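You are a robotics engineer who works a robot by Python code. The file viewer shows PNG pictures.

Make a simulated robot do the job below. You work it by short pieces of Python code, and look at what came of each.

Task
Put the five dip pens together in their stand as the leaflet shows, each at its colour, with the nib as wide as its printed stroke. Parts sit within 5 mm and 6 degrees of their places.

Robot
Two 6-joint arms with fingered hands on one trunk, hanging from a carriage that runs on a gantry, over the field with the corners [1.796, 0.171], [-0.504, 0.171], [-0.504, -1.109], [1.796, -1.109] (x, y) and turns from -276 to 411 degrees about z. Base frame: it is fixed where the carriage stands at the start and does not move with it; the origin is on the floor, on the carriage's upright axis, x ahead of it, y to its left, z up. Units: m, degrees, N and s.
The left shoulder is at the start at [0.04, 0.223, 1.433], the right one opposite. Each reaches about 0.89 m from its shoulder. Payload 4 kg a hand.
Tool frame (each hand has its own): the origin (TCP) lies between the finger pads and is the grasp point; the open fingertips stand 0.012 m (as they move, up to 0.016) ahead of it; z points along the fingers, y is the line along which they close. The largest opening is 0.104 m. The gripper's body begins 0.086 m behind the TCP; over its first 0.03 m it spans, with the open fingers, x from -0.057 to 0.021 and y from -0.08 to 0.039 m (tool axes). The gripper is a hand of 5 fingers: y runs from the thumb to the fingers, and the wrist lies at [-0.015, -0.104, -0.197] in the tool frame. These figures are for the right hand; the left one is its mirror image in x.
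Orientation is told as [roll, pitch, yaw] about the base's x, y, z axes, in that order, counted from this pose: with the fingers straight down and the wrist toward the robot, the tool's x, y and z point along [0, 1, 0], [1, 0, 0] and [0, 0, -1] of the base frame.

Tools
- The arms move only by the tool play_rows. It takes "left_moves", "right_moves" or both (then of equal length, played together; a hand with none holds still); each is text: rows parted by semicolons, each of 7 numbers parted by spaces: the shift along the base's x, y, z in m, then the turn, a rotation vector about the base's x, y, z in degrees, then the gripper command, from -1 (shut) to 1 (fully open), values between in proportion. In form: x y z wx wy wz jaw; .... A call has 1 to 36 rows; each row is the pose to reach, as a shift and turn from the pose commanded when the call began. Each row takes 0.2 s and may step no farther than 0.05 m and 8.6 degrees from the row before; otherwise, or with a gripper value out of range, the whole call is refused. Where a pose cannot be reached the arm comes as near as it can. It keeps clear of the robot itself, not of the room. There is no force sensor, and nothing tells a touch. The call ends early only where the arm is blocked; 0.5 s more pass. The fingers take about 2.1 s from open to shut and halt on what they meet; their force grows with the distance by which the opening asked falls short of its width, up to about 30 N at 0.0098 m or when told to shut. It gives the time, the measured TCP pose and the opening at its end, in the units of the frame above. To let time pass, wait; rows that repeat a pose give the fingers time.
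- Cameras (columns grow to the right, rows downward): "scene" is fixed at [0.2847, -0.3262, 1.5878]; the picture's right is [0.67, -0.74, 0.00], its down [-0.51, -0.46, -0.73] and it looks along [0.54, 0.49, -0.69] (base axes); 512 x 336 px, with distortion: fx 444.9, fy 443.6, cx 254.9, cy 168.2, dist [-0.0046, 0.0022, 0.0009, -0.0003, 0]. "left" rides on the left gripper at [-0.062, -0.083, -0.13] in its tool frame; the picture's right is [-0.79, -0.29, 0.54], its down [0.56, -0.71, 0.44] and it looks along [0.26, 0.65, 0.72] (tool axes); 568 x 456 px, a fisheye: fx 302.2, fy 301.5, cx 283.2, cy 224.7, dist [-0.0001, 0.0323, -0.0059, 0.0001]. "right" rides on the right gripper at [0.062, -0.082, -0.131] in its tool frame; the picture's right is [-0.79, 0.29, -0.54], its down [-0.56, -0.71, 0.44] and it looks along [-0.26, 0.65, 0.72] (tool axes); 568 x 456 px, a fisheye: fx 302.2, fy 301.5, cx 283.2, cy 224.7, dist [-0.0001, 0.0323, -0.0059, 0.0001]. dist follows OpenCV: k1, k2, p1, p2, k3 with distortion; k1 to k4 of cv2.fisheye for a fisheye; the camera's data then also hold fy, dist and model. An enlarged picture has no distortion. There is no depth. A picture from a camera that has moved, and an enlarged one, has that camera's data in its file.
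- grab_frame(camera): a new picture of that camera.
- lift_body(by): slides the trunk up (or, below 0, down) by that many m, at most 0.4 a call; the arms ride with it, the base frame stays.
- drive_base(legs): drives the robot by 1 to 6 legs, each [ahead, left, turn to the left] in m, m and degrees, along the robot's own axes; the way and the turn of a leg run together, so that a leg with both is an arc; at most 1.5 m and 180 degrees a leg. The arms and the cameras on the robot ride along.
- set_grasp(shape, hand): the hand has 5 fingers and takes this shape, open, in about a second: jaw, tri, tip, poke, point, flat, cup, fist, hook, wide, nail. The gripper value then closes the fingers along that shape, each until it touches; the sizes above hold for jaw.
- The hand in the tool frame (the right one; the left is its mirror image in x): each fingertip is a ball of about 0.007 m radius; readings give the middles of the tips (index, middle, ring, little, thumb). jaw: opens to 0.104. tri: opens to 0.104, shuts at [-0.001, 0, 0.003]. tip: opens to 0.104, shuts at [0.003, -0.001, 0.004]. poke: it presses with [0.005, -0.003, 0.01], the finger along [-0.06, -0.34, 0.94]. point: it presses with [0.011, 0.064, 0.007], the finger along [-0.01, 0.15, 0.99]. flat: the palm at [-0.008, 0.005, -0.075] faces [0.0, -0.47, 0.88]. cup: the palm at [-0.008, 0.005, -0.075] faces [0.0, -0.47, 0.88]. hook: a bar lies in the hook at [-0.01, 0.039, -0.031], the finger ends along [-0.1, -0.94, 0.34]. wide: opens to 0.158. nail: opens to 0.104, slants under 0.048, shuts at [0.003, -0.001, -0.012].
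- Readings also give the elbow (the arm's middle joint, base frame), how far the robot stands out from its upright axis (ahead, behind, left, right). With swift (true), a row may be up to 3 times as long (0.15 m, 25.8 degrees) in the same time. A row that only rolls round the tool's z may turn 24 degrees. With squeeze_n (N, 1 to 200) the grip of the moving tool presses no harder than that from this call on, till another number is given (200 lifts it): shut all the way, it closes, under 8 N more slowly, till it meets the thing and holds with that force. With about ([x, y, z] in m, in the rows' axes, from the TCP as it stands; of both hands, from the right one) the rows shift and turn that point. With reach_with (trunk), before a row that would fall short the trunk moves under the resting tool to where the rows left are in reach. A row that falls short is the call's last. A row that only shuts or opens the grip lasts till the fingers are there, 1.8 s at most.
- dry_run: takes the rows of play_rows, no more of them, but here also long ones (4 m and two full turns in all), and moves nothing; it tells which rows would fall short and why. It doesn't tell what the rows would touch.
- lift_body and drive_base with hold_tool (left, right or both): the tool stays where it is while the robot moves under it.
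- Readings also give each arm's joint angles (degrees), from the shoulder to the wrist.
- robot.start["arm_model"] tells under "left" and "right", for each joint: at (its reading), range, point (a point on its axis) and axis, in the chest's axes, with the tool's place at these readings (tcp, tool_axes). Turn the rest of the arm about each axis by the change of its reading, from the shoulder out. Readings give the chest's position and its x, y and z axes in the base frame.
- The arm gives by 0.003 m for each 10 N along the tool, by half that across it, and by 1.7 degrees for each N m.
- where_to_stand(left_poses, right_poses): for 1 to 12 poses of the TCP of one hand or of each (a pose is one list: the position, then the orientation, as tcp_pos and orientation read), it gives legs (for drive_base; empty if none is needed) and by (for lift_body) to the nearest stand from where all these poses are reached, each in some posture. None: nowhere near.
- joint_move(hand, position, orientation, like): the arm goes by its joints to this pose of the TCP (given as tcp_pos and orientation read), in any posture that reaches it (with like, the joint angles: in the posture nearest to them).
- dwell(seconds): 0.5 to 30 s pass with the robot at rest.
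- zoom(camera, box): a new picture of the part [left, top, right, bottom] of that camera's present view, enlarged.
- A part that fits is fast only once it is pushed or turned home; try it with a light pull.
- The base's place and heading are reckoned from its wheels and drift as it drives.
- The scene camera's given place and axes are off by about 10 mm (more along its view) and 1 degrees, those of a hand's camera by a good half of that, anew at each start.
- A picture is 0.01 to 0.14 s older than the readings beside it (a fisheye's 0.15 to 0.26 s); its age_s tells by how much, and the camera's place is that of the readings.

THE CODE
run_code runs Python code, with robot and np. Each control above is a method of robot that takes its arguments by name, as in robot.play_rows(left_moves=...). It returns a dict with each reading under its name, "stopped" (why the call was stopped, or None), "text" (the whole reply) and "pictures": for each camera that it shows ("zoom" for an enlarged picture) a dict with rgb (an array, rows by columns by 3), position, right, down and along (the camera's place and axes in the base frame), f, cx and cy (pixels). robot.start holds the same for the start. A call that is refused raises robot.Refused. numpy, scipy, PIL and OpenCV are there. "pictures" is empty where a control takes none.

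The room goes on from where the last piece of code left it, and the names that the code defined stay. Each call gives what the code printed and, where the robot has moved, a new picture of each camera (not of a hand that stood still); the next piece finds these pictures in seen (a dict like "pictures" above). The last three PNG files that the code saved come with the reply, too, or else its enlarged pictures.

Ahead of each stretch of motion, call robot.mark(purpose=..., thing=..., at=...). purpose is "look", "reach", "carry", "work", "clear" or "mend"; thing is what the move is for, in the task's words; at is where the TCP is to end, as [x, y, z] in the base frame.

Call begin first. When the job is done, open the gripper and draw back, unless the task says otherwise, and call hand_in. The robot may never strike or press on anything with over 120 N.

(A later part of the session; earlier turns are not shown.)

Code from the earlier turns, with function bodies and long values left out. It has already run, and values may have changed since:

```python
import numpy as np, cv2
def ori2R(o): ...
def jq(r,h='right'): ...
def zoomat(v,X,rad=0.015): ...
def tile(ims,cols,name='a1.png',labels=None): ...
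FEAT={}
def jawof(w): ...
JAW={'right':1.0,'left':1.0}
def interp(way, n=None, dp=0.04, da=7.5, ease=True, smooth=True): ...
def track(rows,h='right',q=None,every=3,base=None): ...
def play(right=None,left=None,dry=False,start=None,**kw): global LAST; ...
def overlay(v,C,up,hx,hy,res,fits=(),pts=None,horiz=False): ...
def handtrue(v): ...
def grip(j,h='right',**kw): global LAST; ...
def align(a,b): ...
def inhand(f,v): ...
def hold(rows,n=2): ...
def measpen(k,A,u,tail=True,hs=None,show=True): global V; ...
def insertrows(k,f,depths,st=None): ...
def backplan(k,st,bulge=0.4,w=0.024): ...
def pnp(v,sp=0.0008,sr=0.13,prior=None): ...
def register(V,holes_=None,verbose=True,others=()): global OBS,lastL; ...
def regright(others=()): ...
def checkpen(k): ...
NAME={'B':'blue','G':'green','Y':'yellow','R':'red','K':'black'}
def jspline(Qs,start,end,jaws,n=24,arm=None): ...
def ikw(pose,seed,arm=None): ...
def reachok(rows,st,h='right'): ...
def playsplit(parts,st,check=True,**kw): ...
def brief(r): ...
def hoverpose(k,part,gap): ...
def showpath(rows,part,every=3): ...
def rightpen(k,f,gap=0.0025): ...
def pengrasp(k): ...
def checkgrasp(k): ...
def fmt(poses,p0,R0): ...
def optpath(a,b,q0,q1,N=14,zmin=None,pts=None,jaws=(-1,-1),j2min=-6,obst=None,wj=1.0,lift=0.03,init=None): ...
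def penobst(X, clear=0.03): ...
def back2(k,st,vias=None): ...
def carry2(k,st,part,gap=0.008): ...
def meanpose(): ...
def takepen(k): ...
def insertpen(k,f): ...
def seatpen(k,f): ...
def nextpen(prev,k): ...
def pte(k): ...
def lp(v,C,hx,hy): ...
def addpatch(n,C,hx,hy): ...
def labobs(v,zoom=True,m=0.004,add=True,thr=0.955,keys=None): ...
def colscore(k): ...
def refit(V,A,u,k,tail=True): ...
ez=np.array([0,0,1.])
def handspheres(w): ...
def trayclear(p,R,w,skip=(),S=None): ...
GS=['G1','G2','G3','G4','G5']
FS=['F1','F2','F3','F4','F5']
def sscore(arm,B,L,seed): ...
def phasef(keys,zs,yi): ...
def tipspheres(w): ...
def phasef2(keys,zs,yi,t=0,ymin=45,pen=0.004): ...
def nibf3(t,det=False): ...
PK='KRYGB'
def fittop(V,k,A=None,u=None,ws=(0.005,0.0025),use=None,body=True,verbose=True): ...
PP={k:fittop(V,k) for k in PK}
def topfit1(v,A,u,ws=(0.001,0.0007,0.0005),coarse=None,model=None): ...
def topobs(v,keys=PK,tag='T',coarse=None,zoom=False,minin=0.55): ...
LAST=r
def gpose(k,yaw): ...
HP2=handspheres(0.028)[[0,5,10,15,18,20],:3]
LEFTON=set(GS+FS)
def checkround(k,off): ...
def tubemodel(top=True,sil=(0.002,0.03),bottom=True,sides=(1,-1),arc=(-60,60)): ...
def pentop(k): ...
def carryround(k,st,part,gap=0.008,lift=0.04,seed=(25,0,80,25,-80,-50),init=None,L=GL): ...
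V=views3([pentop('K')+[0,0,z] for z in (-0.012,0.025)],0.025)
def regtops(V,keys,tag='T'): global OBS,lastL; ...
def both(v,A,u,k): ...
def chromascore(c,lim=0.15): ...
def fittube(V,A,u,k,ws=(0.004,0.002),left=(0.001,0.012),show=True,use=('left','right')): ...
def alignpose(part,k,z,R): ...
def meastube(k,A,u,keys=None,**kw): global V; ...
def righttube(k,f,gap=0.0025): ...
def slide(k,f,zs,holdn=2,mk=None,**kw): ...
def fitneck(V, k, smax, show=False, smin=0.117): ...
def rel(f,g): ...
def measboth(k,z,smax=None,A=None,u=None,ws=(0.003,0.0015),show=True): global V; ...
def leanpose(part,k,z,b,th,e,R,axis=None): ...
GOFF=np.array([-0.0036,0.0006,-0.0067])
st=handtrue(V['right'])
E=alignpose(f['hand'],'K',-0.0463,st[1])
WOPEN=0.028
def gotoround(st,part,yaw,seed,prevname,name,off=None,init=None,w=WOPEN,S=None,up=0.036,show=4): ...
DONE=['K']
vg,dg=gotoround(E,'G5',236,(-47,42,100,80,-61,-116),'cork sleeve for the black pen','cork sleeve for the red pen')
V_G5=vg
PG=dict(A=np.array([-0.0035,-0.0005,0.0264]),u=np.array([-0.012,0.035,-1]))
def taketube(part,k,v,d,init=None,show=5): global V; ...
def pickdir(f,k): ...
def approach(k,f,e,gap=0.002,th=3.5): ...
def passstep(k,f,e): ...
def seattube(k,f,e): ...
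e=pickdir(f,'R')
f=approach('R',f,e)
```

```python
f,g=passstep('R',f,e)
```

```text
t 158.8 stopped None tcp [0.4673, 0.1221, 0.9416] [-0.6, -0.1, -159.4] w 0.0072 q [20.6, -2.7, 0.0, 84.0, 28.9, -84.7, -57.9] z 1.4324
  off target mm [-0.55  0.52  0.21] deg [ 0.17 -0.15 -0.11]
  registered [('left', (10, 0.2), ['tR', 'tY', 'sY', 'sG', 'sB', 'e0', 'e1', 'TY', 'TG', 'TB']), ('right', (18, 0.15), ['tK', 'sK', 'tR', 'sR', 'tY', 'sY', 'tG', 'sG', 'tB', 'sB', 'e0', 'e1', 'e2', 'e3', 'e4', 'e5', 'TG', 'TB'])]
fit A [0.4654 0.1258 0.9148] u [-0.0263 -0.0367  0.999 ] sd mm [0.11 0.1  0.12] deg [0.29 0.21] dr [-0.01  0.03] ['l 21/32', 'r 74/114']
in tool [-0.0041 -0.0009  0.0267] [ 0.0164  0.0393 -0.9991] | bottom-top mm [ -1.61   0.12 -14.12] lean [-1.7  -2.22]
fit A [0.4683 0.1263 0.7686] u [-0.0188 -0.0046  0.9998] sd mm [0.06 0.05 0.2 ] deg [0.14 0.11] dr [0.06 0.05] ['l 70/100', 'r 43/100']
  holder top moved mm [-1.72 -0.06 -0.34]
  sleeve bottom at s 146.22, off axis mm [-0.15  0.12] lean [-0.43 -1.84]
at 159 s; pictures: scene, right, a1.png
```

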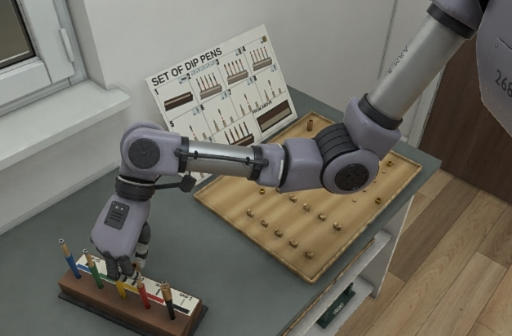

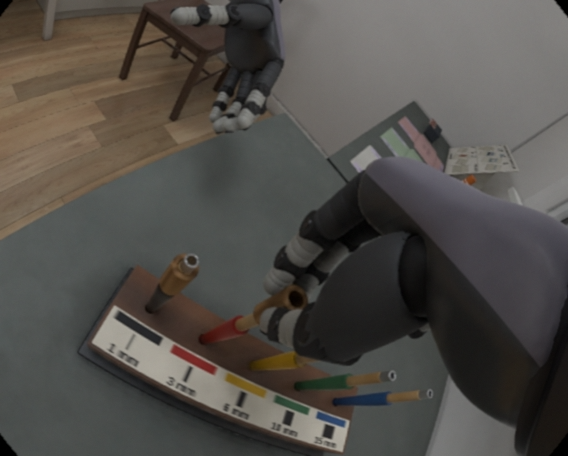

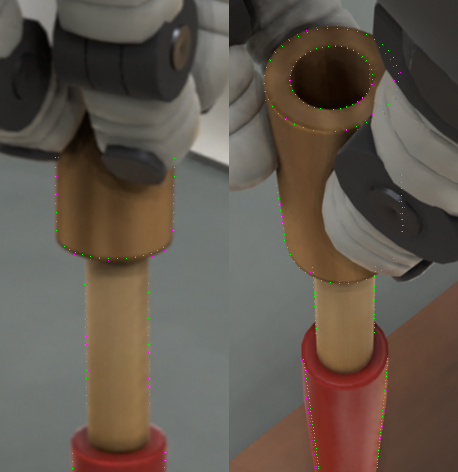

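```python
f,g,E=seattube('R',f,e)
```

```text
t 160.5 stopped None tcp [0.4675, 0.1227, 0.9092] [0.9, -2.3, -160.0] w 0.0072 q [20.4, -1.0, 0.0, 78.2, 33.5, -79.4, -60.3] z 1.4324
  off target mm [-2.03 -0.97  0.39] deg [ 0.08 -0.15 -0.63]
  registered [('left', (10, 0.17), ['tR', 'tY', 'sY', 'sG', 'sB', 'e0', 'e1', 'TY', 'TG', 'TB']), ('right', (17, 0.19), ['tK', 'sK', 'tR', 'sR', 'tY', 'sY', 'tG', 'sG', 'tB', 'sB', 'e0', 'e1', 'e2', 'e3', 'e4', 'e5', 'TG'])]
fit A [0.4663 0.1255 0.883 ] u [ 0.0042 -0.0007  1.    ] sd mm [0.12 0.1  0.12] deg [0.35 0.23] dr [-0.01  0.01] ['l 25/32', 'r 51/114']
in tool [-0.0041 -0.001   0.0265] [ 0.0196  0.0375 -0.9991] | bottom-top mm [ -0.69  -0.16 -45.96] lean [ 0.05 -0.15]
fit A [0.4674 0.1252 0.7686] u [-0.0022  0.0077  1.    ] sd mm [0.16 0.14 0.2 ] deg [0.28 0.24] dr [0.11 0.02] ['l 52/70', 'r 36/70']
  holder top moved mm [ 0.06  0.82 -0.31]
  sleeve bottom at s 114.35, off axis mm [-0.85 -0.62] lean [ 0.37 -0.48]
at 161 s; pictures: scene, right, a1.png
```

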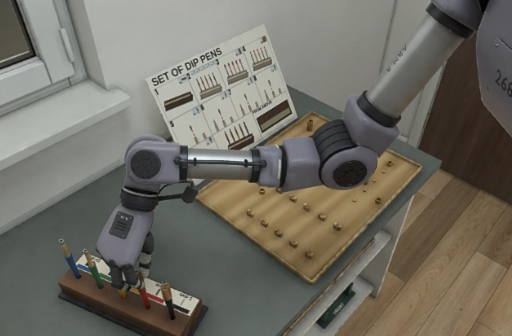

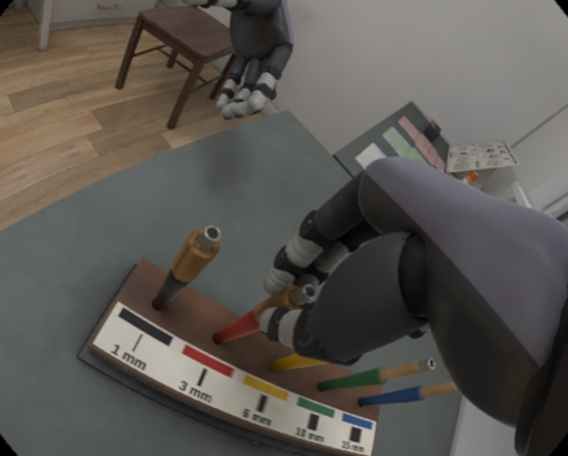

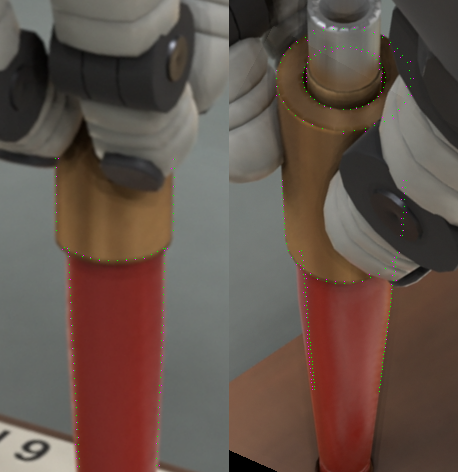

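```python
DONE.append('R')
st=(handtrue(V['right'])[0]-[0,0,0.0006],handtrue(V['right'])[1])
vg,dg=gotoround(st,'G4',232,(-47,52,82,100,-60,-138),'cork sleeve for the red pen','cork sleeve for the yellow pen',show=6);print(dg)
```

```text
5 [0.609 0.111 0.938] [  3.  19. 103.  58. -87. -60.] 0.0 0.094 elb [ 0.93 -0.04  1.11] w [0.71 0.19 1.12]
   11 [0.848 0.079 0.902] [-30.  56. 107.  97. -66. -87.] 0.0 0.062 elb [1.13 0.02 1.25] w [0.92 0.19 1.08]
   17 [1.074 0.031 0.839] [ -59.   65.   92.  118.  -48. -133.] 0.0 0.057 elb [1.18 0.01 1.33] w [1.13 0.13 1.03]
   21 [1.094 0.026 0.793] [ -49.   53.   81.  107.  -56. -136.] 0.0 0.064 elb [ 1.17 -0.03  1.27] w [1.15 0.12 0.99]
track right 22 rows: min sv 0.054 margin 6 err 0.0001 max dq 8
tray clearance 0.0117
t 162.1 stopped None tcp [0.4675, 0.1227, 0.9092] [0.9, -2.3, -160.0] w 0.0259 q [20.4, -1.0, 0.0, 78.2, 33.5, -79.4, -60.3] z 1.4324
  tips [[0.0069, 0.0208, 0.0036], [-0.0103, 0.021, 0.0034], [-0.0008, -0.0222, 0.003]]
t 163.0 stopped None tcp [0.4691, 0.1217, 0.9452] [0.9, -2.3, -160.0] w 0.0262 q [20.3, -1.1, 0.0, 84.8, 32.9, -84.7, -56.7] z 1.4324
  off target mm [ 0.83 -0.17  0.26] deg [ 0.05 -0.18 -0.21]
t 167.4 stopped None tcp [1.0947, 0.0296, 0.7943] [-0.1, 0.0, -127.9] w 0.0262 q [-48.8, 53.1, 0.0, 80.9, 107.3, -56.3, -136.7] z 1.4324
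  off target mm [ 1.67 -0.86  0.16] deg [ 0.06 -0.02 -0.16]
  registered [('right', 3, 0.18)]
part top in tool [-0.0033  0.0016 -0.0061] wanted [-0.0036  0.0006 -0.0067] seen ['G4', 'F5', 'F3']
[-0.0004 -0.001  -0.0006]
at 167 s; pictures: scene, right, a1.png
```

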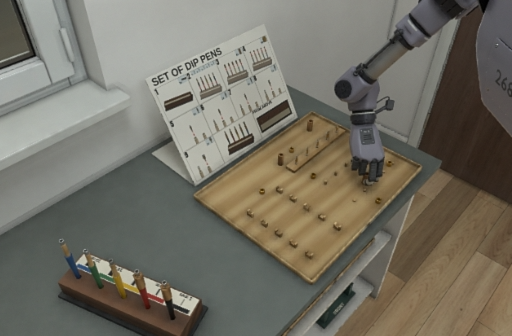

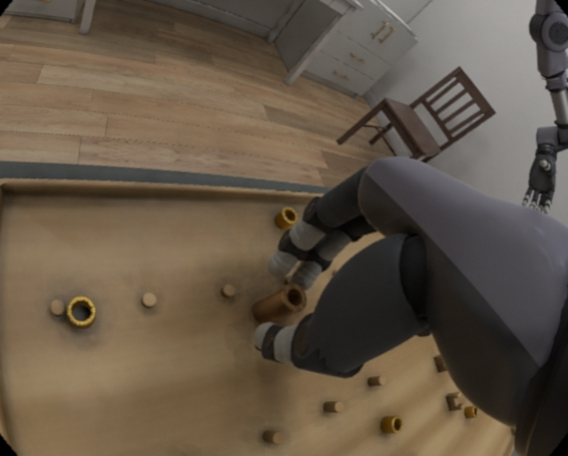

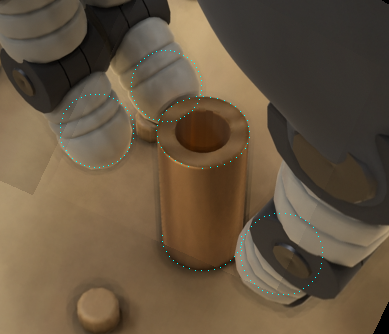

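```python
V_G4=vg;zoomat(V_G4,FEAT['F4'],0.03);zoomat(V_G4,FEAT['F5'],0.03)
PG['u']=np.array([-0.013,0.05,-1])/np.linalg.norm([-0.013,0.05,-1])
f=taketube('G4','Y',vg,dg,show=7)
```

```text
6 [0.924 0.079 0.891] [ -41.   66.  102.  110.  -58. -101.] 0.0 0.051 elb [1.15 0.04 1.31] w [0.99 0.19 1.07]
   13 [0.661 0.14  0.956] [ -2.  32. 106.  72. -81. -58.] 0.0 0.086 elb [ 0.99 -0.    1.14] w [0.76 0.22 1.14]
   20 [0.45  0.175 0.965] [ 25.   1.  81.  31. -79. -50.] 0.0 0.105 elb [ 0.76 -0.04  1.13] w [0.56 0.21 1.16]
   24 [0.45  0.175 0.962] [ 25.   1.  80.  31. -78. -50.] 0.0 0.104 elb [ 0.76 -0.04  1.13] w [0.56 0.21 1.15]
track right 25 rows: min sv 0.050 margin 9 err 0.0001 max dq 8
t 169.4 stopped None tcp [1.0946, 0.0294, 0.7945] [-0.1, 0.0, -127.9] w 0.0059 q [-49.0, 53.1, 0.0, 81.2, 107.1, -56.1, -136.4] z 1.4324
  off target mm [-0.5   0.12 -0.05] deg [0.04 0.03 0.  ]
t 174.5 stopped None tcp [0.45, 0.174, 0.9618] [-0.6, -3.1, -169.4] w 0.0057 q [25.0, 1.1, 0.0, 80.0, 31.5, -78.6, -50.1] z 1.4324
  off target mm [-1.12 -2.   -0.25] deg [-0.29  0.16  0.38]
  registered [('left', (10, 0.08), ['tR', 'tY', 'sY', 'sG', 'sB', 'e0', 'e1', 'TY', 'TG', 'TB']), ('right', (17, 0.2), ['tK', 'sK', 'tR', 'sR', 'tY', 'sY', 'tG', 'sG', 'tB', 'sB', 'e0', 'e1', 'e2', 'e3', 'e4', 'e5', 'TY'])]
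fit A [0.4478 0.1748 0.9346] u [ 0.0128 -0.0024  0.9999] sd mm [0.1  0.1  0.09] deg [0.26 0.22] dr [-0.03  0.06] ['l 32/32', 'r 87/114']
in tool [-0.0024  0.0002  0.0278] [-0.0045  0.0438 -0.999 ] | bottom-top mm [-1.01 -3.56  5.7 ] lean [ 0.54 -0.22]
at 175 s; pictures: scene, right, a1.png
```

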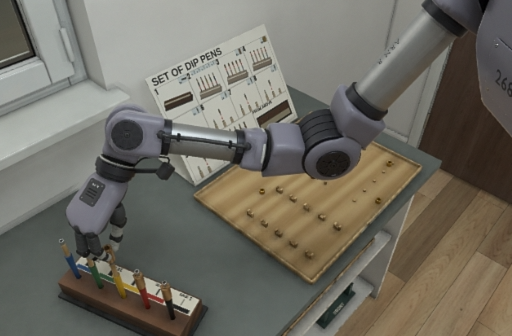

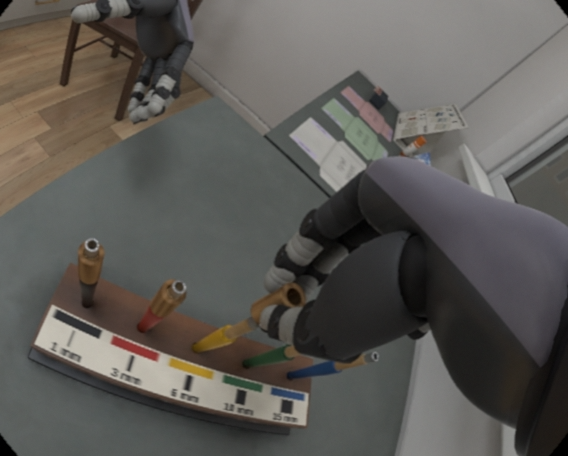

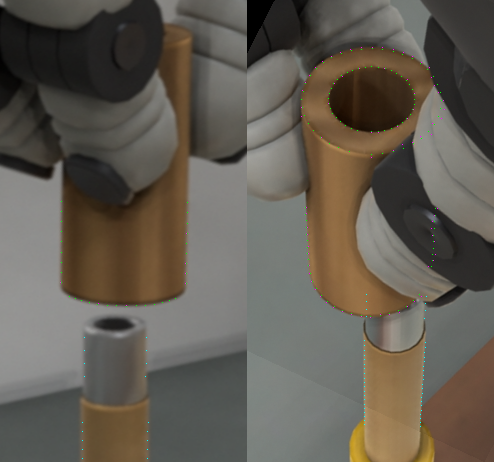

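```python
def mouthok(f,k,lim=0.0009): return np.linalg.norm((f['A']-pentop(k))[:2])<lim
e=np.array([1.,0]);f=approach('Y',f,e)
if mouthok(f,'Y'): f,g=passstep('Y',f,e)
else: print('not lowered')
```

```text
t 175.6 stopped None tcp [0.4513, 0.1773, 0.9571] [-1.0, -5.9, -169.3] w 0.0057 q [23.8, 2.7, 0.0, 80.3, 35.2, -75.9, -51.6] z 1.4324
  off target mm [-0.82 -0.01 -0.25] deg [ 0.16 -0.24 -0.13]
  registered [('left', (10, 0.13), ['tR', 'tY', 'sY', 'sG', 'sB', 'e0', 'e1', 'TY', 'TG', 'TB']), ('right', (16, 0.14), ['tK', 'sK', 'tR', 'sR', 'tY', 'sY', 'tG', 'sG', 'tB', 'sB', 'e0', 'e1', 'e2', 'e3', 'e4', 'e5'])]
fit A [0.4485 0.1786 0.9301] u [0.0554 0.0011 0.9985] sd mm [0.1  0.1  0.11] deg [0.27 0.21] dr [-0.02  0.04] ['l 26/32', 'r 82/114']
in tool [-0.0022  0.0001  0.0277] [-0.008   0.0478 -0.9988] | bottom-top mm [-0.39  0.3   1.21] lean [ 2.97 -0.02]
t 177.5 stopped None tcp [0.4548, 0.1781, 0.9423] [-1.1, -6.3, -169.2] w 0.0056 q [23.1, 3.0, 0.0, 78.6, 36.1, -73.6, -53.2] z 1.4323
  off target mm [-0.46  1.51 -0.59] deg [ 0.17  0.05 -0.23]
  registered [('left', (9, 0.12), ['tR', 'tY', 'sY', 'sG', 'sB', 'e0', 'e1', 'TG', 'TB']), ('right', (16, 0.18), ['tK', 'sK', 'tR', 'sR', 'tY', 'sY', 'tG', 'sG', 'tB', 'sB', 'e0', 'e1', 'e2', 'e3', 'e4', 'e5'])]
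fit A [0.4509 0.1756 0.9178] u [0.1003 0.1198 0.9877] sd mm [0.1  0.11 0.11] deg [0.27 0.24] dr [-0.02  0.02] ['l 27/32', 'r 74/114']
in tool [0.0005 0.0011 0.0253] [-0.1189 -0.0136 -0.9928] | bottom-top mm [  2.02  -2.72 -11.17] lean [5.55 6.78]
fit A [0.4477 0.177  0.7687] u [ 0.0224 -0.0052  0.9997] sd mm [0.05 0.05 0.2 ] deg [0.13 0.11] dr [0.12 0.06] ['l 52/106', 'r 52/106']
  holder top moved mm [ 2.48 -2.13 -0.24]
  sleeve bottom at s 149.07, off axis mm [-0.22 -0.65] lean [4.46 7.16]
at 178 s; pictures: scene, right, a1.png
```

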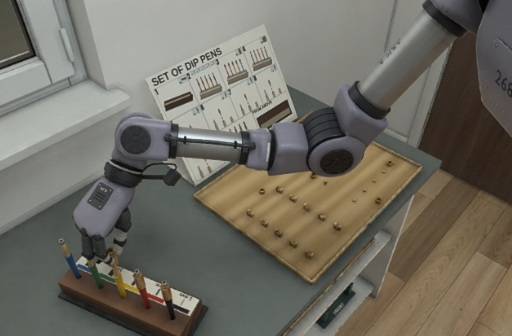

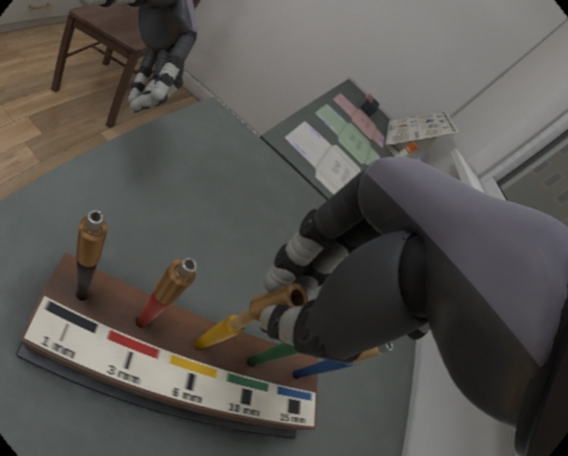

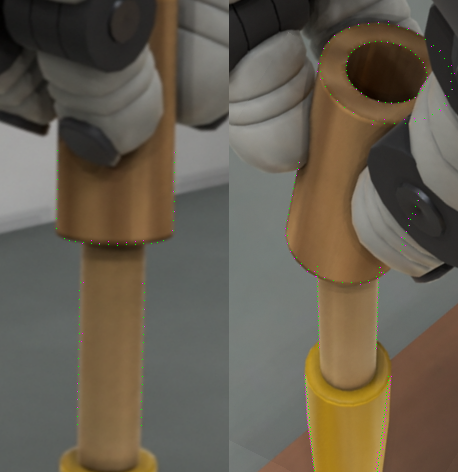

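```python
def unwind(k,f,steps):
    st=handtrue(V['right']);off=(f['A']-pentop(k))*[1,1,0];l=f['u']-PP[k]['u'];rows=[]
    for z,a,b in steps:
        u=PP[k]['u']+a*l;u/=np.linalg.norm(u);R=align(st[1]@f['hand']['u'],u)@st[1]
        rows.append((pentop(k)+[0,0,z]+b*off-R@f['hand']['A'],R,-1))
    track(rows,every=0);playsplit([(None,hold(rows,3))],st)
    return measboth(k,steps[-1][0])
f,g=unwind('Y',f,[(-0.0114,0.65,0.7),(-0.0125,0.35,0.4),(-0.015,0.1,0.1)])
```

```text
track right 3 rows: min sv 0.102 margin 21 err 0.0000 max dq 5
t 178.8 stopped None tcp [0.4509, 0.1776, 0.9411] [-5.9, -0.4, -169.2] w 0.0062 q [23.8, -1.3, 0.0, 78.0, 24.6, -74.1, -53.8] z 1.4324
  off target mm [-0.26  1.17  0.31] deg [-0.24  0.15 -0.22]
  registered [('left', (9, 0.09), ['tR', 'tY', 'sY', 'sG', 'sB', 'e0', 'e1', 'TG', 'TB']), ('right', (16, 0.17), ['tK', 'sK', 'tR', 'sR', 'tY', 'sY', 'tG', 'sG', 'tB', 'sB', 'e0', 'e1', 'e2', 'e3', 'e4', 'e5'])]
fit A [0.449  0.1781 0.9148] u [0.0098 0.035  0.9993] sd mm [0.09 0.1  0.13] deg [0.29 0.24] dr [-0.01  0.04] ['l 22/32', 'r 67/114']
in tool [0.0009 0.0009 0.0257] [-0.1366 -0.0106 -0.9906] | bottom-top mm [  0.14  -0.18 -14.18] lean [0.36 1.92]
fit A [0.4488 0.1787 0.7687] u [-0.0016 -0.0057  1.    ] sd mm [0.06 0.06 0.2 ] deg [0.15 0.15] dr [0.08 0.07] ['l 41/100', 'r 47/100']
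  holder top moved mm [-0.32 -0.54 -0.2 ]
  sleeve bottom at s 146.03, off axis mm [0.44 0.28] lean [0.65 2.34]
at 179 s; pictures: scene, right, a1.png
```

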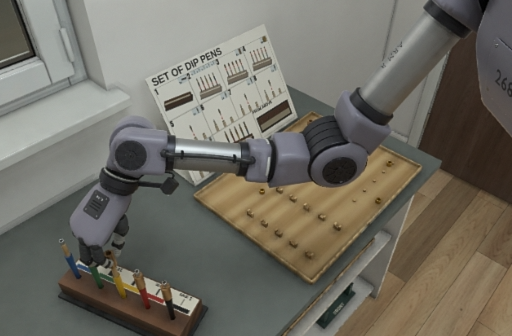

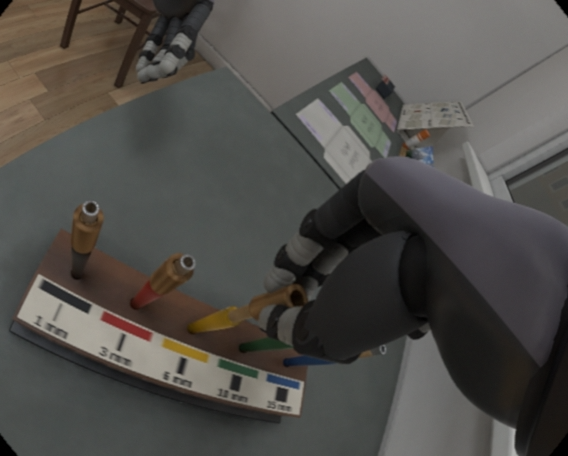

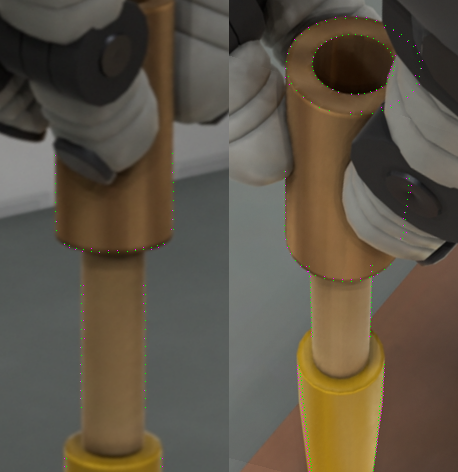

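```python
def seattube(k,f,e=None):
    st=handtrue(V['right']);off=(f['A']-pentop(k))*[1,1,0];l=f['u']-PP[k]['u'];rows=[]
    for z,a in [(-0.0165,0.45),(-0.022,0.1),(-0.031,0),(-0.040,0),(-0.045,0),(-0.047,0)]:
        u=PP[k]['u']+a*l;u/=np.linalg.norm(u);R=align(st[1]@f['hand']['u'],u)@st[1]
        rows.append((pentop(k)+PP[k]['u']*z+a*off-R@f['hand']['A'],R,-1))
    playsplit([(None,hold(rows,2))],st)
    return measboth(k,-0.0457)
f,g=seattube('Y',f)
```

```text
t 180.6 stopped None tcp [0.4495, 0.177, 0.908] [-8.0, 0.4, -169.1] w 0.0061 q [23.3, -2.1, 0.0, 72.9, 22.9, -67.9, -56.8] z 1.4324
  off target mm [-0.22 -0.29 -0.33] deg [ 0.17 -0.08 -0.23]
  registered [('left', (8, 0.11), ['tR', 'tY', 'sY', 'sG', 'sB', 'e0', 'e1', 'TB']), ('right', (17, 0.22), ['tK', 'sK', 'tR', 'sR', 'tY', 'sY', 'tG', 'sG', 'tB', 'sB', 'e0', 'e1', 'e2', 'e3', 'e4', 'e5', 'TB'])]
fit A [0.4485 0.179  0.8822] u [-0.062   0.0681  0.9957] sd mm [0.13 0.11 0.12] deg [0.43 0.32] dr [-0.   -0.01] ['l 20/32', 'r 41/114']
in tool [0.0013 0.0007 0.0256] [-0.2167  0.0417 -0.9753] | bottom-top mm [ -0.38   0.67 -46.7 ] lean [-3.75  3.82]
fit A [0.4485 0.1775 0.7687] u [-0.004   0.019   0.9998] sd mm [0.16 0.16 0.2 ] deg [0.28 0.28] dr [0.05 0.03] ['l 27/70', 'r 40/70']
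  holder top moved mm [-1.    2.24 -0.23]
  sleeve bottom at s 113.51, off axis mm [ 0.43 -0.69] lean [-3.33  2.81]
at 181 s; pictures: scene, right, a1.png
```

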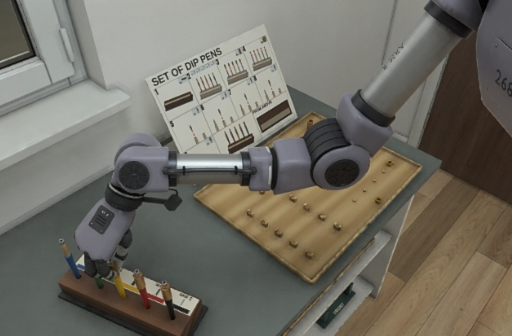

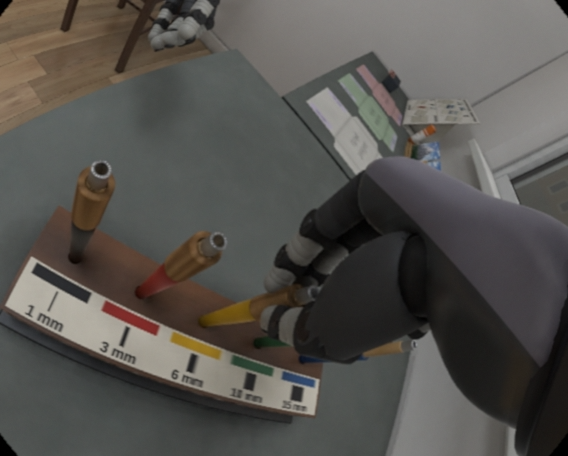

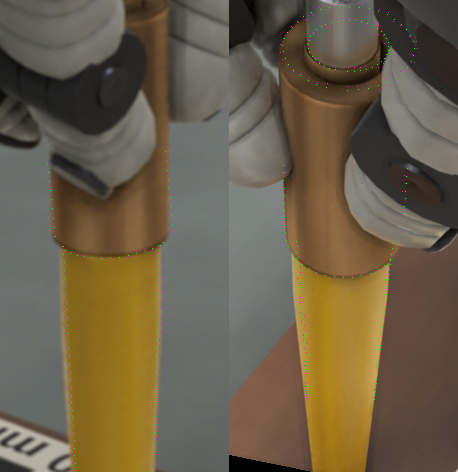

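```python
DONE.append('Y')
st=(handtrue(V['right'])[0]-[0,0,0.0005],handtrue(V['right'])[1])
vg,dg=gotoround(st,'G2',182,(-18,51,56,114,-52,-102),'cork sleeve for the yellow pen','cork sleeve for the green pen',show=5);print(dg)
```

```text
4 [0.549 0.197 0.939] [ 13.  12.  92.  39. -76. -52.] 0.0 0.099 elb [ 0.86 -0.03  1.11] w [0.66 0.22 1.13]
   9 [0.747 0.227 0.911] [ -9.  45.  95.  78. -59. -57.] 0.0 0.075 elb [1.06 0.02 1.19] w [0.86 0.26 1.1 ]
   14 [0.941 0.236 0.852] [-27.  60.  77. 113. -47. -88.] 0.0001 0.057 elb [1.12 0.04 1.26] w [1.05 0.26 1.05]
   19 [0.995 0.235 0.793] [ -18.   51.   56.  113.  -54. -103.] 0.0 0.045 elb [1.09 0.03 1.22] w [1.1  0.25 0.99]
track right 20 rows: min sv 0.045 margin 21 err 0.0001 max dq 8
tray clearance 0.0147
t 182.0 stopped None tcp [0.4504, 0.177, 0.9078] [-7.9, 0.5, -169.1] w 0.0279 q [23.3, -2.1, 0.0, 72.7, 22.9, -67.9, -56.8] z 1.4324
  tips [[0.0063, 0.0204, 0.0034], [-0.0104, 0.022, 0.0032], [0.0, -0.0217, 0.0025]]
t 182.9 stopped None tcp [0.4512, 0.1759, 0.9427] [-7.9, 0.5, -169.1] w 0.0279 q [23.1, -2.2, 0.0, 79.6, 21.9, -74.0, -54.1] z 1.4324
  off target mm [ 1.8  -1.16 -0.01] deg [-0.04 -0.08 -0.1 ]
t 186.9 stopped None tcp [0.9949, 0.2375, 0.7926] [0.1, 0.1, -177.8] w 0.0279 q [-17.1, 51.1, 0.0, 55.3, 112.2, -53.9, -103.3] z 1.4324
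  off target mm [-0.76  1.44 -1.6 ] deg [-0.02 -0.22  0.  ]
  registered [('right', 2, 0.16)]
part top in tool [-0.0025 -0.0009 -0.007 ] wanted [-0.0036  0.0006 -0.0067] seen ['F2', 'F1']
[ 0.0016 -0.0011  0.0003]
at 187 s; pictures: scene, right, a1.png
```

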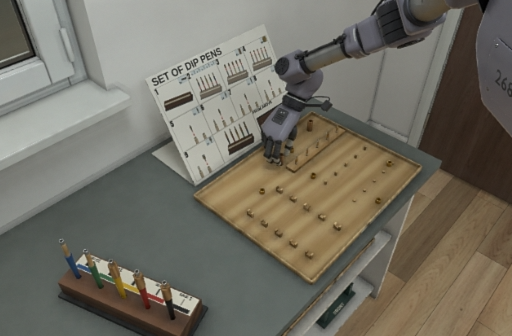

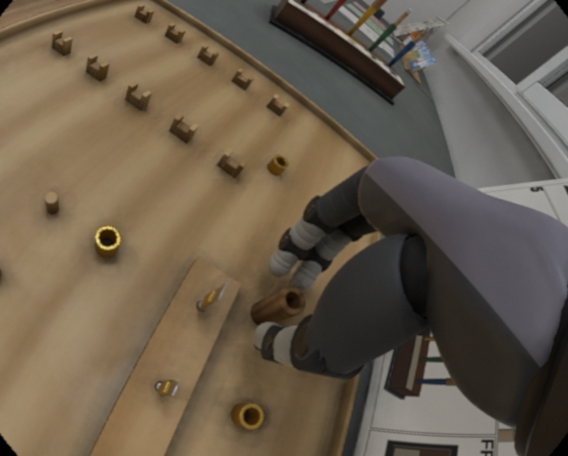

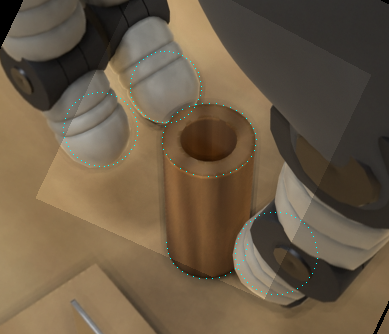

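```python
V_G2=vg
for i in range(2): zoomat(V_G2,[1.017+0.048*i,0.202,0.79],0.025)
PG=dict(A=np.array([-0.003,-0.0003,0.027]),u=np.array([-0.011,0.048,-1])/np.linalg.norm([-0.011,0.048,-1]))
f=taketube('G2','G',vg,dg,show=7)
tile([overlay(V_G2,np.array([1.017+0.048*i,0.202,0.79]),ez,0.015,0.022,1e-4) for i in range(2)],2,'a2.png')
```

```text
6 [0.813 0.25  0.906] [-15.  55.  89.  93. -53. -61.] 0.0001 0.065 elb [1.09 0.04 1.23] w [0.92 0.29 1.1 ]
   13 [0.529 0.239 0.968] [ 19.  14.  86.  41. -74. -39.] 0.0 0.099 elb [ 0.84 -0.    1.13] w [0.65 0.25 1.16]
   20 [0.43  0.227 0.963] [ 30.   1.  70.  24. -68. -38.] 0.0 0.098 elb [ 0.74 -0.02  1.15] w [0.54 0.23 1.15]
   21 [0.43  0.227 0.963] [ 30.   1.  70.  24. -68. -38.] 0.0 0.098 elb [ 0.74 -0.02  1.15] w [0.54 0.23 1.15]
track right 22 rows: min sv 0.048 margin 24 err 0.0001 max dq 8
t 188.7 stopped None tcp [0.9973, 0.2359, 0.7944] [0.1, 0.1, -177.8] w 0.0086 q [-17.7, 51.3, 0.0, 55.6, 112.8, -53.7, -103.4] z 1.4324
  off target mm [ 1.44 -0.36  0.25] deg [-0.06 -0.07 -0.18]
t 193.3 stopped None tcp [0.4326, 0.2248, 0.9618] [-0.5, -2.7, 174.9] w 0.0068 q [29.8, 1.5, 0.0, 71.1, 24.5, -68.4, -37.9] z 1.4324
  off target mm [ 2.93 -2.63 -1.27] deg [-0.16 -0.08 -0.43]
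  registered [('left', (9, 0.14), ['tR', 'tY', 'sY', 'sG', 'sB', 'e0', 'e1', 'TG', 'TB']), ('right', (14, 0.08), ['sK', 'tR', 'sR', 'tY', 'sY', 'tG', 'sG', 'tB', 'sB', 'e1', 'e2', 'e3', 'e4', 'e5'])]
fit A [0.4323 0.2272 0.9341] u [0.023  0.0716 0.9972] sd mm [0.08 0.11 0.09] deg [0.22 0.23] dr [-0.    0.05] ['l 32/32', 'r 73/114']
in tool [-0.002  -0.0006  0.0279] [-0.0822  0.0299 -0.9962] | bottom-top mm [ 2.79 -3.28  5.2 ] lean [1.29 4.24]
at 193 s; pictures: scene, right, a1.png, a2.png
```

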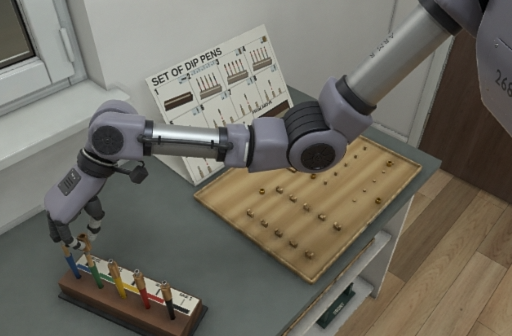

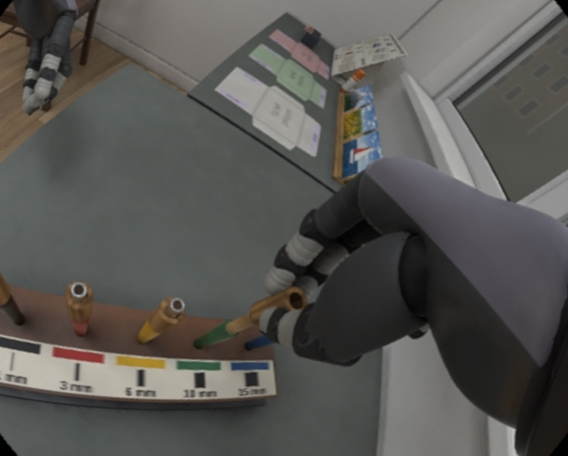

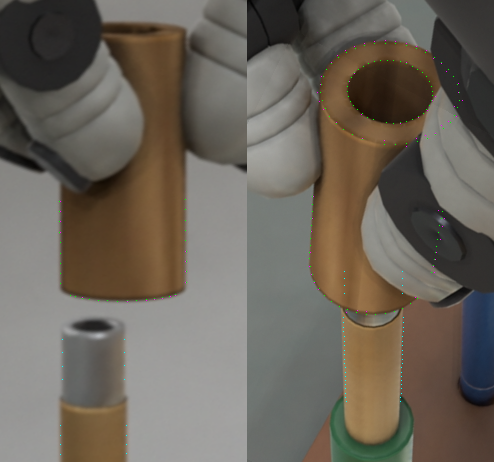

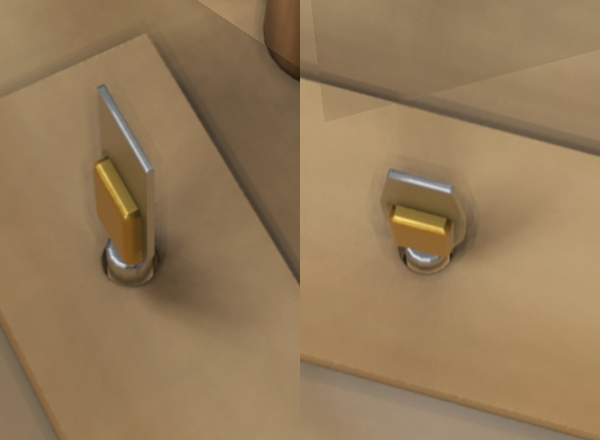

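```python
import inspect
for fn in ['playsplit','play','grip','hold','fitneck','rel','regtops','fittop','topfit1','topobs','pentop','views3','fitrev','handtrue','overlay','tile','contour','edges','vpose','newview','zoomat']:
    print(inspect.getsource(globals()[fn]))
e=pickdir(f,'G');print(e)
f=approach('G',f,e);print(mouthok(f,'G'))
```

```text
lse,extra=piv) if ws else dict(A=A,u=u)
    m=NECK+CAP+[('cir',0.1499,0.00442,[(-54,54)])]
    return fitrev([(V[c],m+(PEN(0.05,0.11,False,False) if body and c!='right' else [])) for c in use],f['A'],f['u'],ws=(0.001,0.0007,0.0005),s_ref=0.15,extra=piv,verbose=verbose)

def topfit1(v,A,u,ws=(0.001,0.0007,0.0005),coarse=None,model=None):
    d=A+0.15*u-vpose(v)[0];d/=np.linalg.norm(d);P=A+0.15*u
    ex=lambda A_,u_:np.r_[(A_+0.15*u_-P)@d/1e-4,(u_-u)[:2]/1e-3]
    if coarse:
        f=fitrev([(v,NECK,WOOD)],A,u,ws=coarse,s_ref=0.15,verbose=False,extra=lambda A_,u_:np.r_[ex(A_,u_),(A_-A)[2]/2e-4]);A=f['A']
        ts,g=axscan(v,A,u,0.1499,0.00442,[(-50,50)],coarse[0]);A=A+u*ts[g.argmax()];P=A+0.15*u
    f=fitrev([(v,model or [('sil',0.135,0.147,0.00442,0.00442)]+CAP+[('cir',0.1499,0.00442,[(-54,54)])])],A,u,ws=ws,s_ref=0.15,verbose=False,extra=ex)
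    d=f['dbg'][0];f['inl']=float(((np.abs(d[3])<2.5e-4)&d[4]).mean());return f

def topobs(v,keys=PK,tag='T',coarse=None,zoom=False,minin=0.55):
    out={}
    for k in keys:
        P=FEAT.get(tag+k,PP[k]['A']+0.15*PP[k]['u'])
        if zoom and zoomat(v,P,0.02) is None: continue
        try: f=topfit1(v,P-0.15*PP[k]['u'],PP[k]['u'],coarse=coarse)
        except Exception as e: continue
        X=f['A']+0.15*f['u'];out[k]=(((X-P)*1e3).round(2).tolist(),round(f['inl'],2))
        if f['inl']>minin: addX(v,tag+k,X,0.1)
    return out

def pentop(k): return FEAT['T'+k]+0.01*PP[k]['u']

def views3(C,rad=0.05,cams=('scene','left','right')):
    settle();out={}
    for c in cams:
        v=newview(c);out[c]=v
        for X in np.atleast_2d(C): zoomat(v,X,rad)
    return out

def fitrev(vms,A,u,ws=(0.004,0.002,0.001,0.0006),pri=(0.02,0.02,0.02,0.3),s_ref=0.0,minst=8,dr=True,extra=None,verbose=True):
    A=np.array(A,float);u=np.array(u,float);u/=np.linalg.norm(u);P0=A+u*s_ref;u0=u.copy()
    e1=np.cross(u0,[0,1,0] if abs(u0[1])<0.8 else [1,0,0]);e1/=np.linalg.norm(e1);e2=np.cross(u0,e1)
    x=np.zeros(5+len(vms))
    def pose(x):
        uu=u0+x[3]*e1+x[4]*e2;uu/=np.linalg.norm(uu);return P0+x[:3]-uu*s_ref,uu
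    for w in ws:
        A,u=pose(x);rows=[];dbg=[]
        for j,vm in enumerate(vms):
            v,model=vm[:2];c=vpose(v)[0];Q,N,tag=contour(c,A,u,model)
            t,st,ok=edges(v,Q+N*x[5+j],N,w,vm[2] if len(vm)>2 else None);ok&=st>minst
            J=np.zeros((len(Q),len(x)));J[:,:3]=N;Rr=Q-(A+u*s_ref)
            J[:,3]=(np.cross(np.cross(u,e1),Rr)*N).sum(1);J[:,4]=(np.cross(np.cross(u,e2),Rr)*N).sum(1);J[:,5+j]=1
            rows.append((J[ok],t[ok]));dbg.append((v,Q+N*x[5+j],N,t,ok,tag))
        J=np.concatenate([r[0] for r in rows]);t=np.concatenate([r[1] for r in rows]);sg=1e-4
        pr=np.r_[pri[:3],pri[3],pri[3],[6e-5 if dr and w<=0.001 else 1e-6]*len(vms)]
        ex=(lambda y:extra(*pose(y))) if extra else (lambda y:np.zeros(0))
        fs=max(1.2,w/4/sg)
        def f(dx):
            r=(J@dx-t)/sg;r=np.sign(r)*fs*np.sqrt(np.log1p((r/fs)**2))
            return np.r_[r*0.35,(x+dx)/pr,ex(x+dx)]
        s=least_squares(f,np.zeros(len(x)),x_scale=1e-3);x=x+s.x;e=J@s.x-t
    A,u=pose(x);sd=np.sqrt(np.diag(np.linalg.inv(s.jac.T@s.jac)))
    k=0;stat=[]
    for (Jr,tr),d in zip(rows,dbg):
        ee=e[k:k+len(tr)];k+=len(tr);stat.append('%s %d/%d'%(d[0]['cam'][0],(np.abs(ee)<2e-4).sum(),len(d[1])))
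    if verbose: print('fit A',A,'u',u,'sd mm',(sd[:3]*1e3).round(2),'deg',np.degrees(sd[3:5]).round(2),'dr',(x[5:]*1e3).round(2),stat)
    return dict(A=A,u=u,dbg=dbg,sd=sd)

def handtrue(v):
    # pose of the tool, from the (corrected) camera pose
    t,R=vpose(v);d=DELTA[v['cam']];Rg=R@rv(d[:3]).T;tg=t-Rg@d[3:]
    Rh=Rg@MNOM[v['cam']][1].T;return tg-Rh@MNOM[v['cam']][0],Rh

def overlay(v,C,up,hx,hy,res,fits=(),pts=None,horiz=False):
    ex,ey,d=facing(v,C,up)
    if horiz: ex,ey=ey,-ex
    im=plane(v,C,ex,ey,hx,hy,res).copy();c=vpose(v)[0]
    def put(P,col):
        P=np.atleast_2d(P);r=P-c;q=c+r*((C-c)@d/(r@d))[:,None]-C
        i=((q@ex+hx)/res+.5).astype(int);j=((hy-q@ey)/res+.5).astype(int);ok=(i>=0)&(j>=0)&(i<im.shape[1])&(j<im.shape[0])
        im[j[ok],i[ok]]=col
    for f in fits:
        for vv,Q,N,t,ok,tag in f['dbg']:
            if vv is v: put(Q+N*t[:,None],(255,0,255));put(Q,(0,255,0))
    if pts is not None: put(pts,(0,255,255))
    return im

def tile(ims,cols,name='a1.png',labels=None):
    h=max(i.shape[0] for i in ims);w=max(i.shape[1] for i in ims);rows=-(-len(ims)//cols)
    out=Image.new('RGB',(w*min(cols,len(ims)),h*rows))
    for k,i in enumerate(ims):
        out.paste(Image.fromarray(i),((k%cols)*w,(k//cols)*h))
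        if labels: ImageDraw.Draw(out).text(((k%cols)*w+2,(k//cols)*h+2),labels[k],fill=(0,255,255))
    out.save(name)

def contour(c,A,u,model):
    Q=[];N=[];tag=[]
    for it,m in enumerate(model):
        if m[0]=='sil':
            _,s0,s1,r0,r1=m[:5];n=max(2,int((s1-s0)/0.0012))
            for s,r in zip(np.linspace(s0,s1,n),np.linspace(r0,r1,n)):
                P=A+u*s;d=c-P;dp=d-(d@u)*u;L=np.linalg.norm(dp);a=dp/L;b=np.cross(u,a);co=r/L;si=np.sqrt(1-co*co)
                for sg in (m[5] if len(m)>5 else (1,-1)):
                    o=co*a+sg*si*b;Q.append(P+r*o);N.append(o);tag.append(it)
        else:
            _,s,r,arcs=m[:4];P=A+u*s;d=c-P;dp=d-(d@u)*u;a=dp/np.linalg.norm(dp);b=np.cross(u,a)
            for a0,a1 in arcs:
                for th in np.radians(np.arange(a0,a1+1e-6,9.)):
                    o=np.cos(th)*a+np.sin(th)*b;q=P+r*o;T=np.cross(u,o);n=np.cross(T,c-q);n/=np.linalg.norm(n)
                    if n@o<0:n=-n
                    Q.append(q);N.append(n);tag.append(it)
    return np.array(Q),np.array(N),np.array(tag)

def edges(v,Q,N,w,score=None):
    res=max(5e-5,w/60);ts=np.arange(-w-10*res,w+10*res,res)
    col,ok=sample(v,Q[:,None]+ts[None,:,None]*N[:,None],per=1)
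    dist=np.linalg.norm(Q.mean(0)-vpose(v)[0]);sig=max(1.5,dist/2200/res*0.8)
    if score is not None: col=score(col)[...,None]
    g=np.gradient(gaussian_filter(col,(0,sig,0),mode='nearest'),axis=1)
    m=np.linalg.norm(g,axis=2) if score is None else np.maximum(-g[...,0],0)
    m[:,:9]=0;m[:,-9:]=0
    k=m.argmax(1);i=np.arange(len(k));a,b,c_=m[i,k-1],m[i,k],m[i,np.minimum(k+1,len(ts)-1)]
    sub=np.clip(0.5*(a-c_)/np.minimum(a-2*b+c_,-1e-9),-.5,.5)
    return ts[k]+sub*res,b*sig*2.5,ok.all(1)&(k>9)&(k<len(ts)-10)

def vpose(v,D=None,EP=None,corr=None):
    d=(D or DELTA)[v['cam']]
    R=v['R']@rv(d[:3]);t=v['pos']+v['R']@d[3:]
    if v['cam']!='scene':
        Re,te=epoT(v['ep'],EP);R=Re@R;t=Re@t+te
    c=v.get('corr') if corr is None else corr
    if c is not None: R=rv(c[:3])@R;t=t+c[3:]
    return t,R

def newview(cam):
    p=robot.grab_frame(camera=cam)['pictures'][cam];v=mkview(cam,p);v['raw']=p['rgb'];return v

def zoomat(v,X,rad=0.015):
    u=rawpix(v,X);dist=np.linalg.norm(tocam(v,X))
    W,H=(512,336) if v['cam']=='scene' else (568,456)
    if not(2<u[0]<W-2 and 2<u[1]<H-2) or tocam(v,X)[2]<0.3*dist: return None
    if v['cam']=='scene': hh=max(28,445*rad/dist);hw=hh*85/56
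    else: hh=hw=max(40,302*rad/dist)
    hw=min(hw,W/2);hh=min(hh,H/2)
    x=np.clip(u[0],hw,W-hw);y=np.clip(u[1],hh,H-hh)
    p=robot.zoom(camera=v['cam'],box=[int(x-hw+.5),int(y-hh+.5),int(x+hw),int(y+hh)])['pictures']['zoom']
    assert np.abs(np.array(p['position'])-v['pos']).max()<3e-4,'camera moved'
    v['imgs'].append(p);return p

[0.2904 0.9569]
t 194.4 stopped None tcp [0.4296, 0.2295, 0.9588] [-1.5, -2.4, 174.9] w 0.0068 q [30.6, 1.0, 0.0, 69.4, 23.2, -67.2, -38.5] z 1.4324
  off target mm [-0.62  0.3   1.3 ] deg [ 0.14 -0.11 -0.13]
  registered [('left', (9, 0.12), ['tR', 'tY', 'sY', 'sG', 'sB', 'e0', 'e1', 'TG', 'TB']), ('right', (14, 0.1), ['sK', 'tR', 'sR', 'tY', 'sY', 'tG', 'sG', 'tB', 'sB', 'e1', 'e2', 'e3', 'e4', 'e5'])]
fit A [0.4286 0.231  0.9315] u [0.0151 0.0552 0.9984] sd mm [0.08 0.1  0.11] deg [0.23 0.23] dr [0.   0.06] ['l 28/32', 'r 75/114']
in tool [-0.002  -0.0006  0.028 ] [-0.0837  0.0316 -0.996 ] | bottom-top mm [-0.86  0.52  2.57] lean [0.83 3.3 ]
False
at 194 s; pictures: scene, right, a1.png
```

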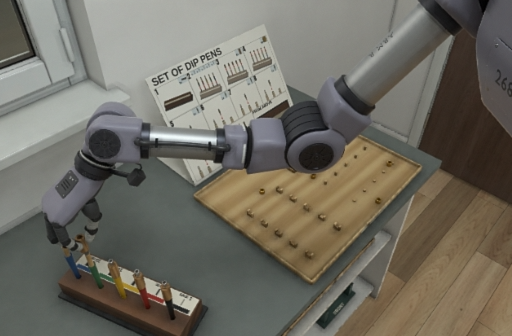

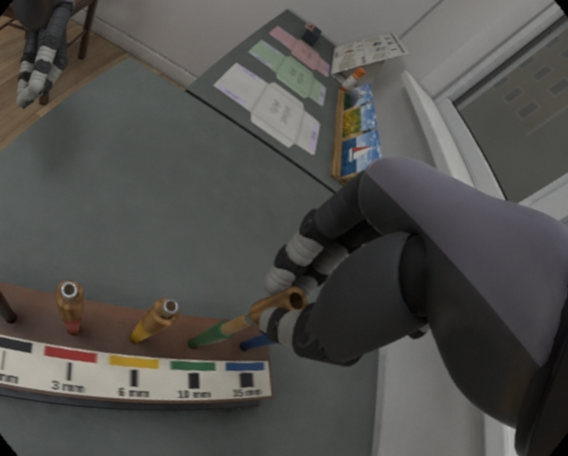

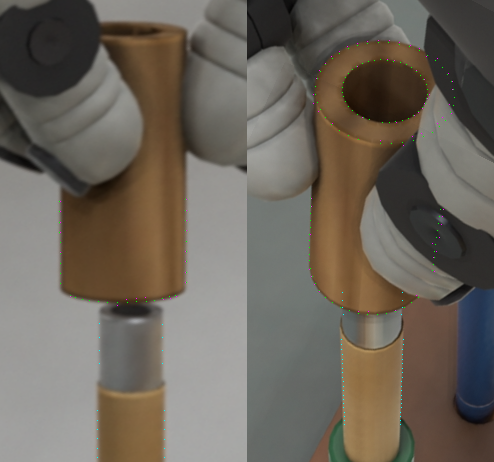

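```python
def passstep(k,f,e):
    st=handtrue(V['right'])
    WR=[(*leanpose(f['hand'],k,z*1e-3,b*1e-3,th,e,st[1]),-1) for z,b,th in [(1.5,0,3.5),(0.7,0,3.5),(-1.5,0,3.6),(-4.5,0.5,3.8),(-7.5,1.5,4.2),(-10,2.1,4.2),(-11.7,2.3,4.1),(-13.2,2.0,3.5)]]
    playsplit([(('work','cork sleeve for the %s pen'%NAME[k],pentop(k)-[0,0,0.02]),hold(WR,2))],st)
    return measboth(k,-0.012,A=pentop(k)+[*(0.0015*e),-0.012],u=np.array([*(0.055*e),1]),ws=(0.003,0.0015))
f,g=passstep('G',f,e)
```

```text
t 196.5 stopped None tcp [0.4303, 0.2293, 0.944] [-1.0, -2.7, 174.9] w 0.0068 q [30.6, 1.5, 0.0, 66.7, 24.7, -64.8, -39.9] z 1.4324
  off target mm [ 0.57  0.01 -0.03] deg [-0.33  0.22 -0.22]
  registered [('left', (8, 0.08), ['tR', 'tY', 'sY', 'sG', 'sB', 'e0', 'e1', 'TB']), ('right', (13, 0.08), ['tR', 'sR', 'tY', 'sY', 'tG', 'sG', 'tB', 'sB', 'e1', 'e2', 'e3', 'e4', 'e5'])]
fit A [0.43   0.2323 0.9161] u [0.0337 0.051  0.9981] sd mm [0.08 0.12 0.12] deg [0.25 0.25] dr [-0.02  0.04] ['l 25/32', 'r 75/114']
in tool [-0.0023 -0.0002  0.028 ] [-0.0736  0.0191 -0.9971] | bottom-top mm [  0.53   1.82 -12.77] lean [1.9  3.06]
fit A [0.4297 0.2302 0.7689] u [0.0007 0.0129 0.9999] sd mm [0.05 0.06 0.2 ] deg [0.1  0.14] dr [0.08 0.08] ['l 70/102', 'r 47/102']
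  holder top moved mm [ 0.32  1.71 -0.05]
  sleeve bottom at s 147.28, off axis mm [0.22 0.27] lean [1.89 2.18]
at 197 s; pictures: scene, right, a1.png
```

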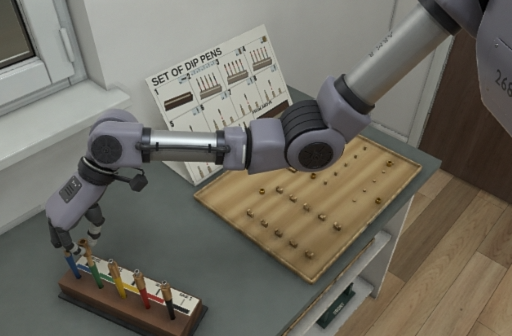

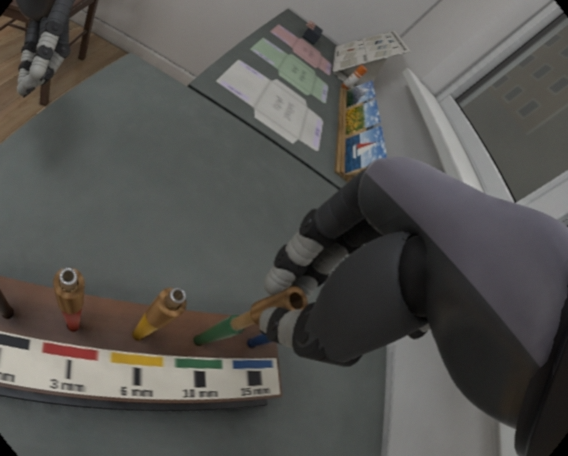

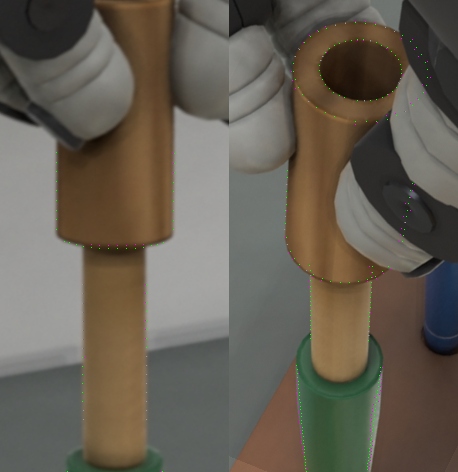

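```python
f,g=seattube('G',f)
```

```text
t 198.2 stopped None tcp [0.4294, 0.2275, 0.9107] [-4.7, -1.0, 175.0] w 0.0066 q [30.5, -0.6, 0.0, 60.8, 20.0, -58.3, -42.1] z 1.4324
  off target mm [-1.29 -0.2   0.46] deg [ 0.36 -0.2  -0.29]
  registered [('left', (7, 0.1), ['tR', 'tY', 'sY', 'sG', 'sB', 'e0', 'e1']), ('right', (13, 0.1), ['tR', 'sR', 'tY', 'sY', 'tG', 'sG', 'tB', 'sB', 'e1', 'e2', 'e3', 'e4', 'e5'])]
fit A [0.4292 0.2312 0.8831] u [-0.0165 -0.023   0.9996] sd mm [0.09 0.12 0.12] deg [0.29 0.26] dr [-0.01  0.04] ['l 28/32', 'r 52/114']
in tool [-0.0025 -0.0006  0.0274] [-0.0593  0.0304 -0.9978] | bottom-top mm [ -0.23   0.71 -45.78] lean [-0.98 -1.18]
fit A [0.4304 0.2313 0.7689] u [-0.0152 -0.0099  0.9998] sd mm [0.11 0.16 0.2 ] deg [0.2  0.27] dr [0.09 0.03] ['l 33/70', 'r 38/70']
  holder top moved mm [-1.48 -0.85 -0.06]
  sleeve bottom at s 114.26, off axis mm [0.55 1.1 ] lean [-0.08 -0.75]
at 198 s; pictures: scene, right, a1.png
```

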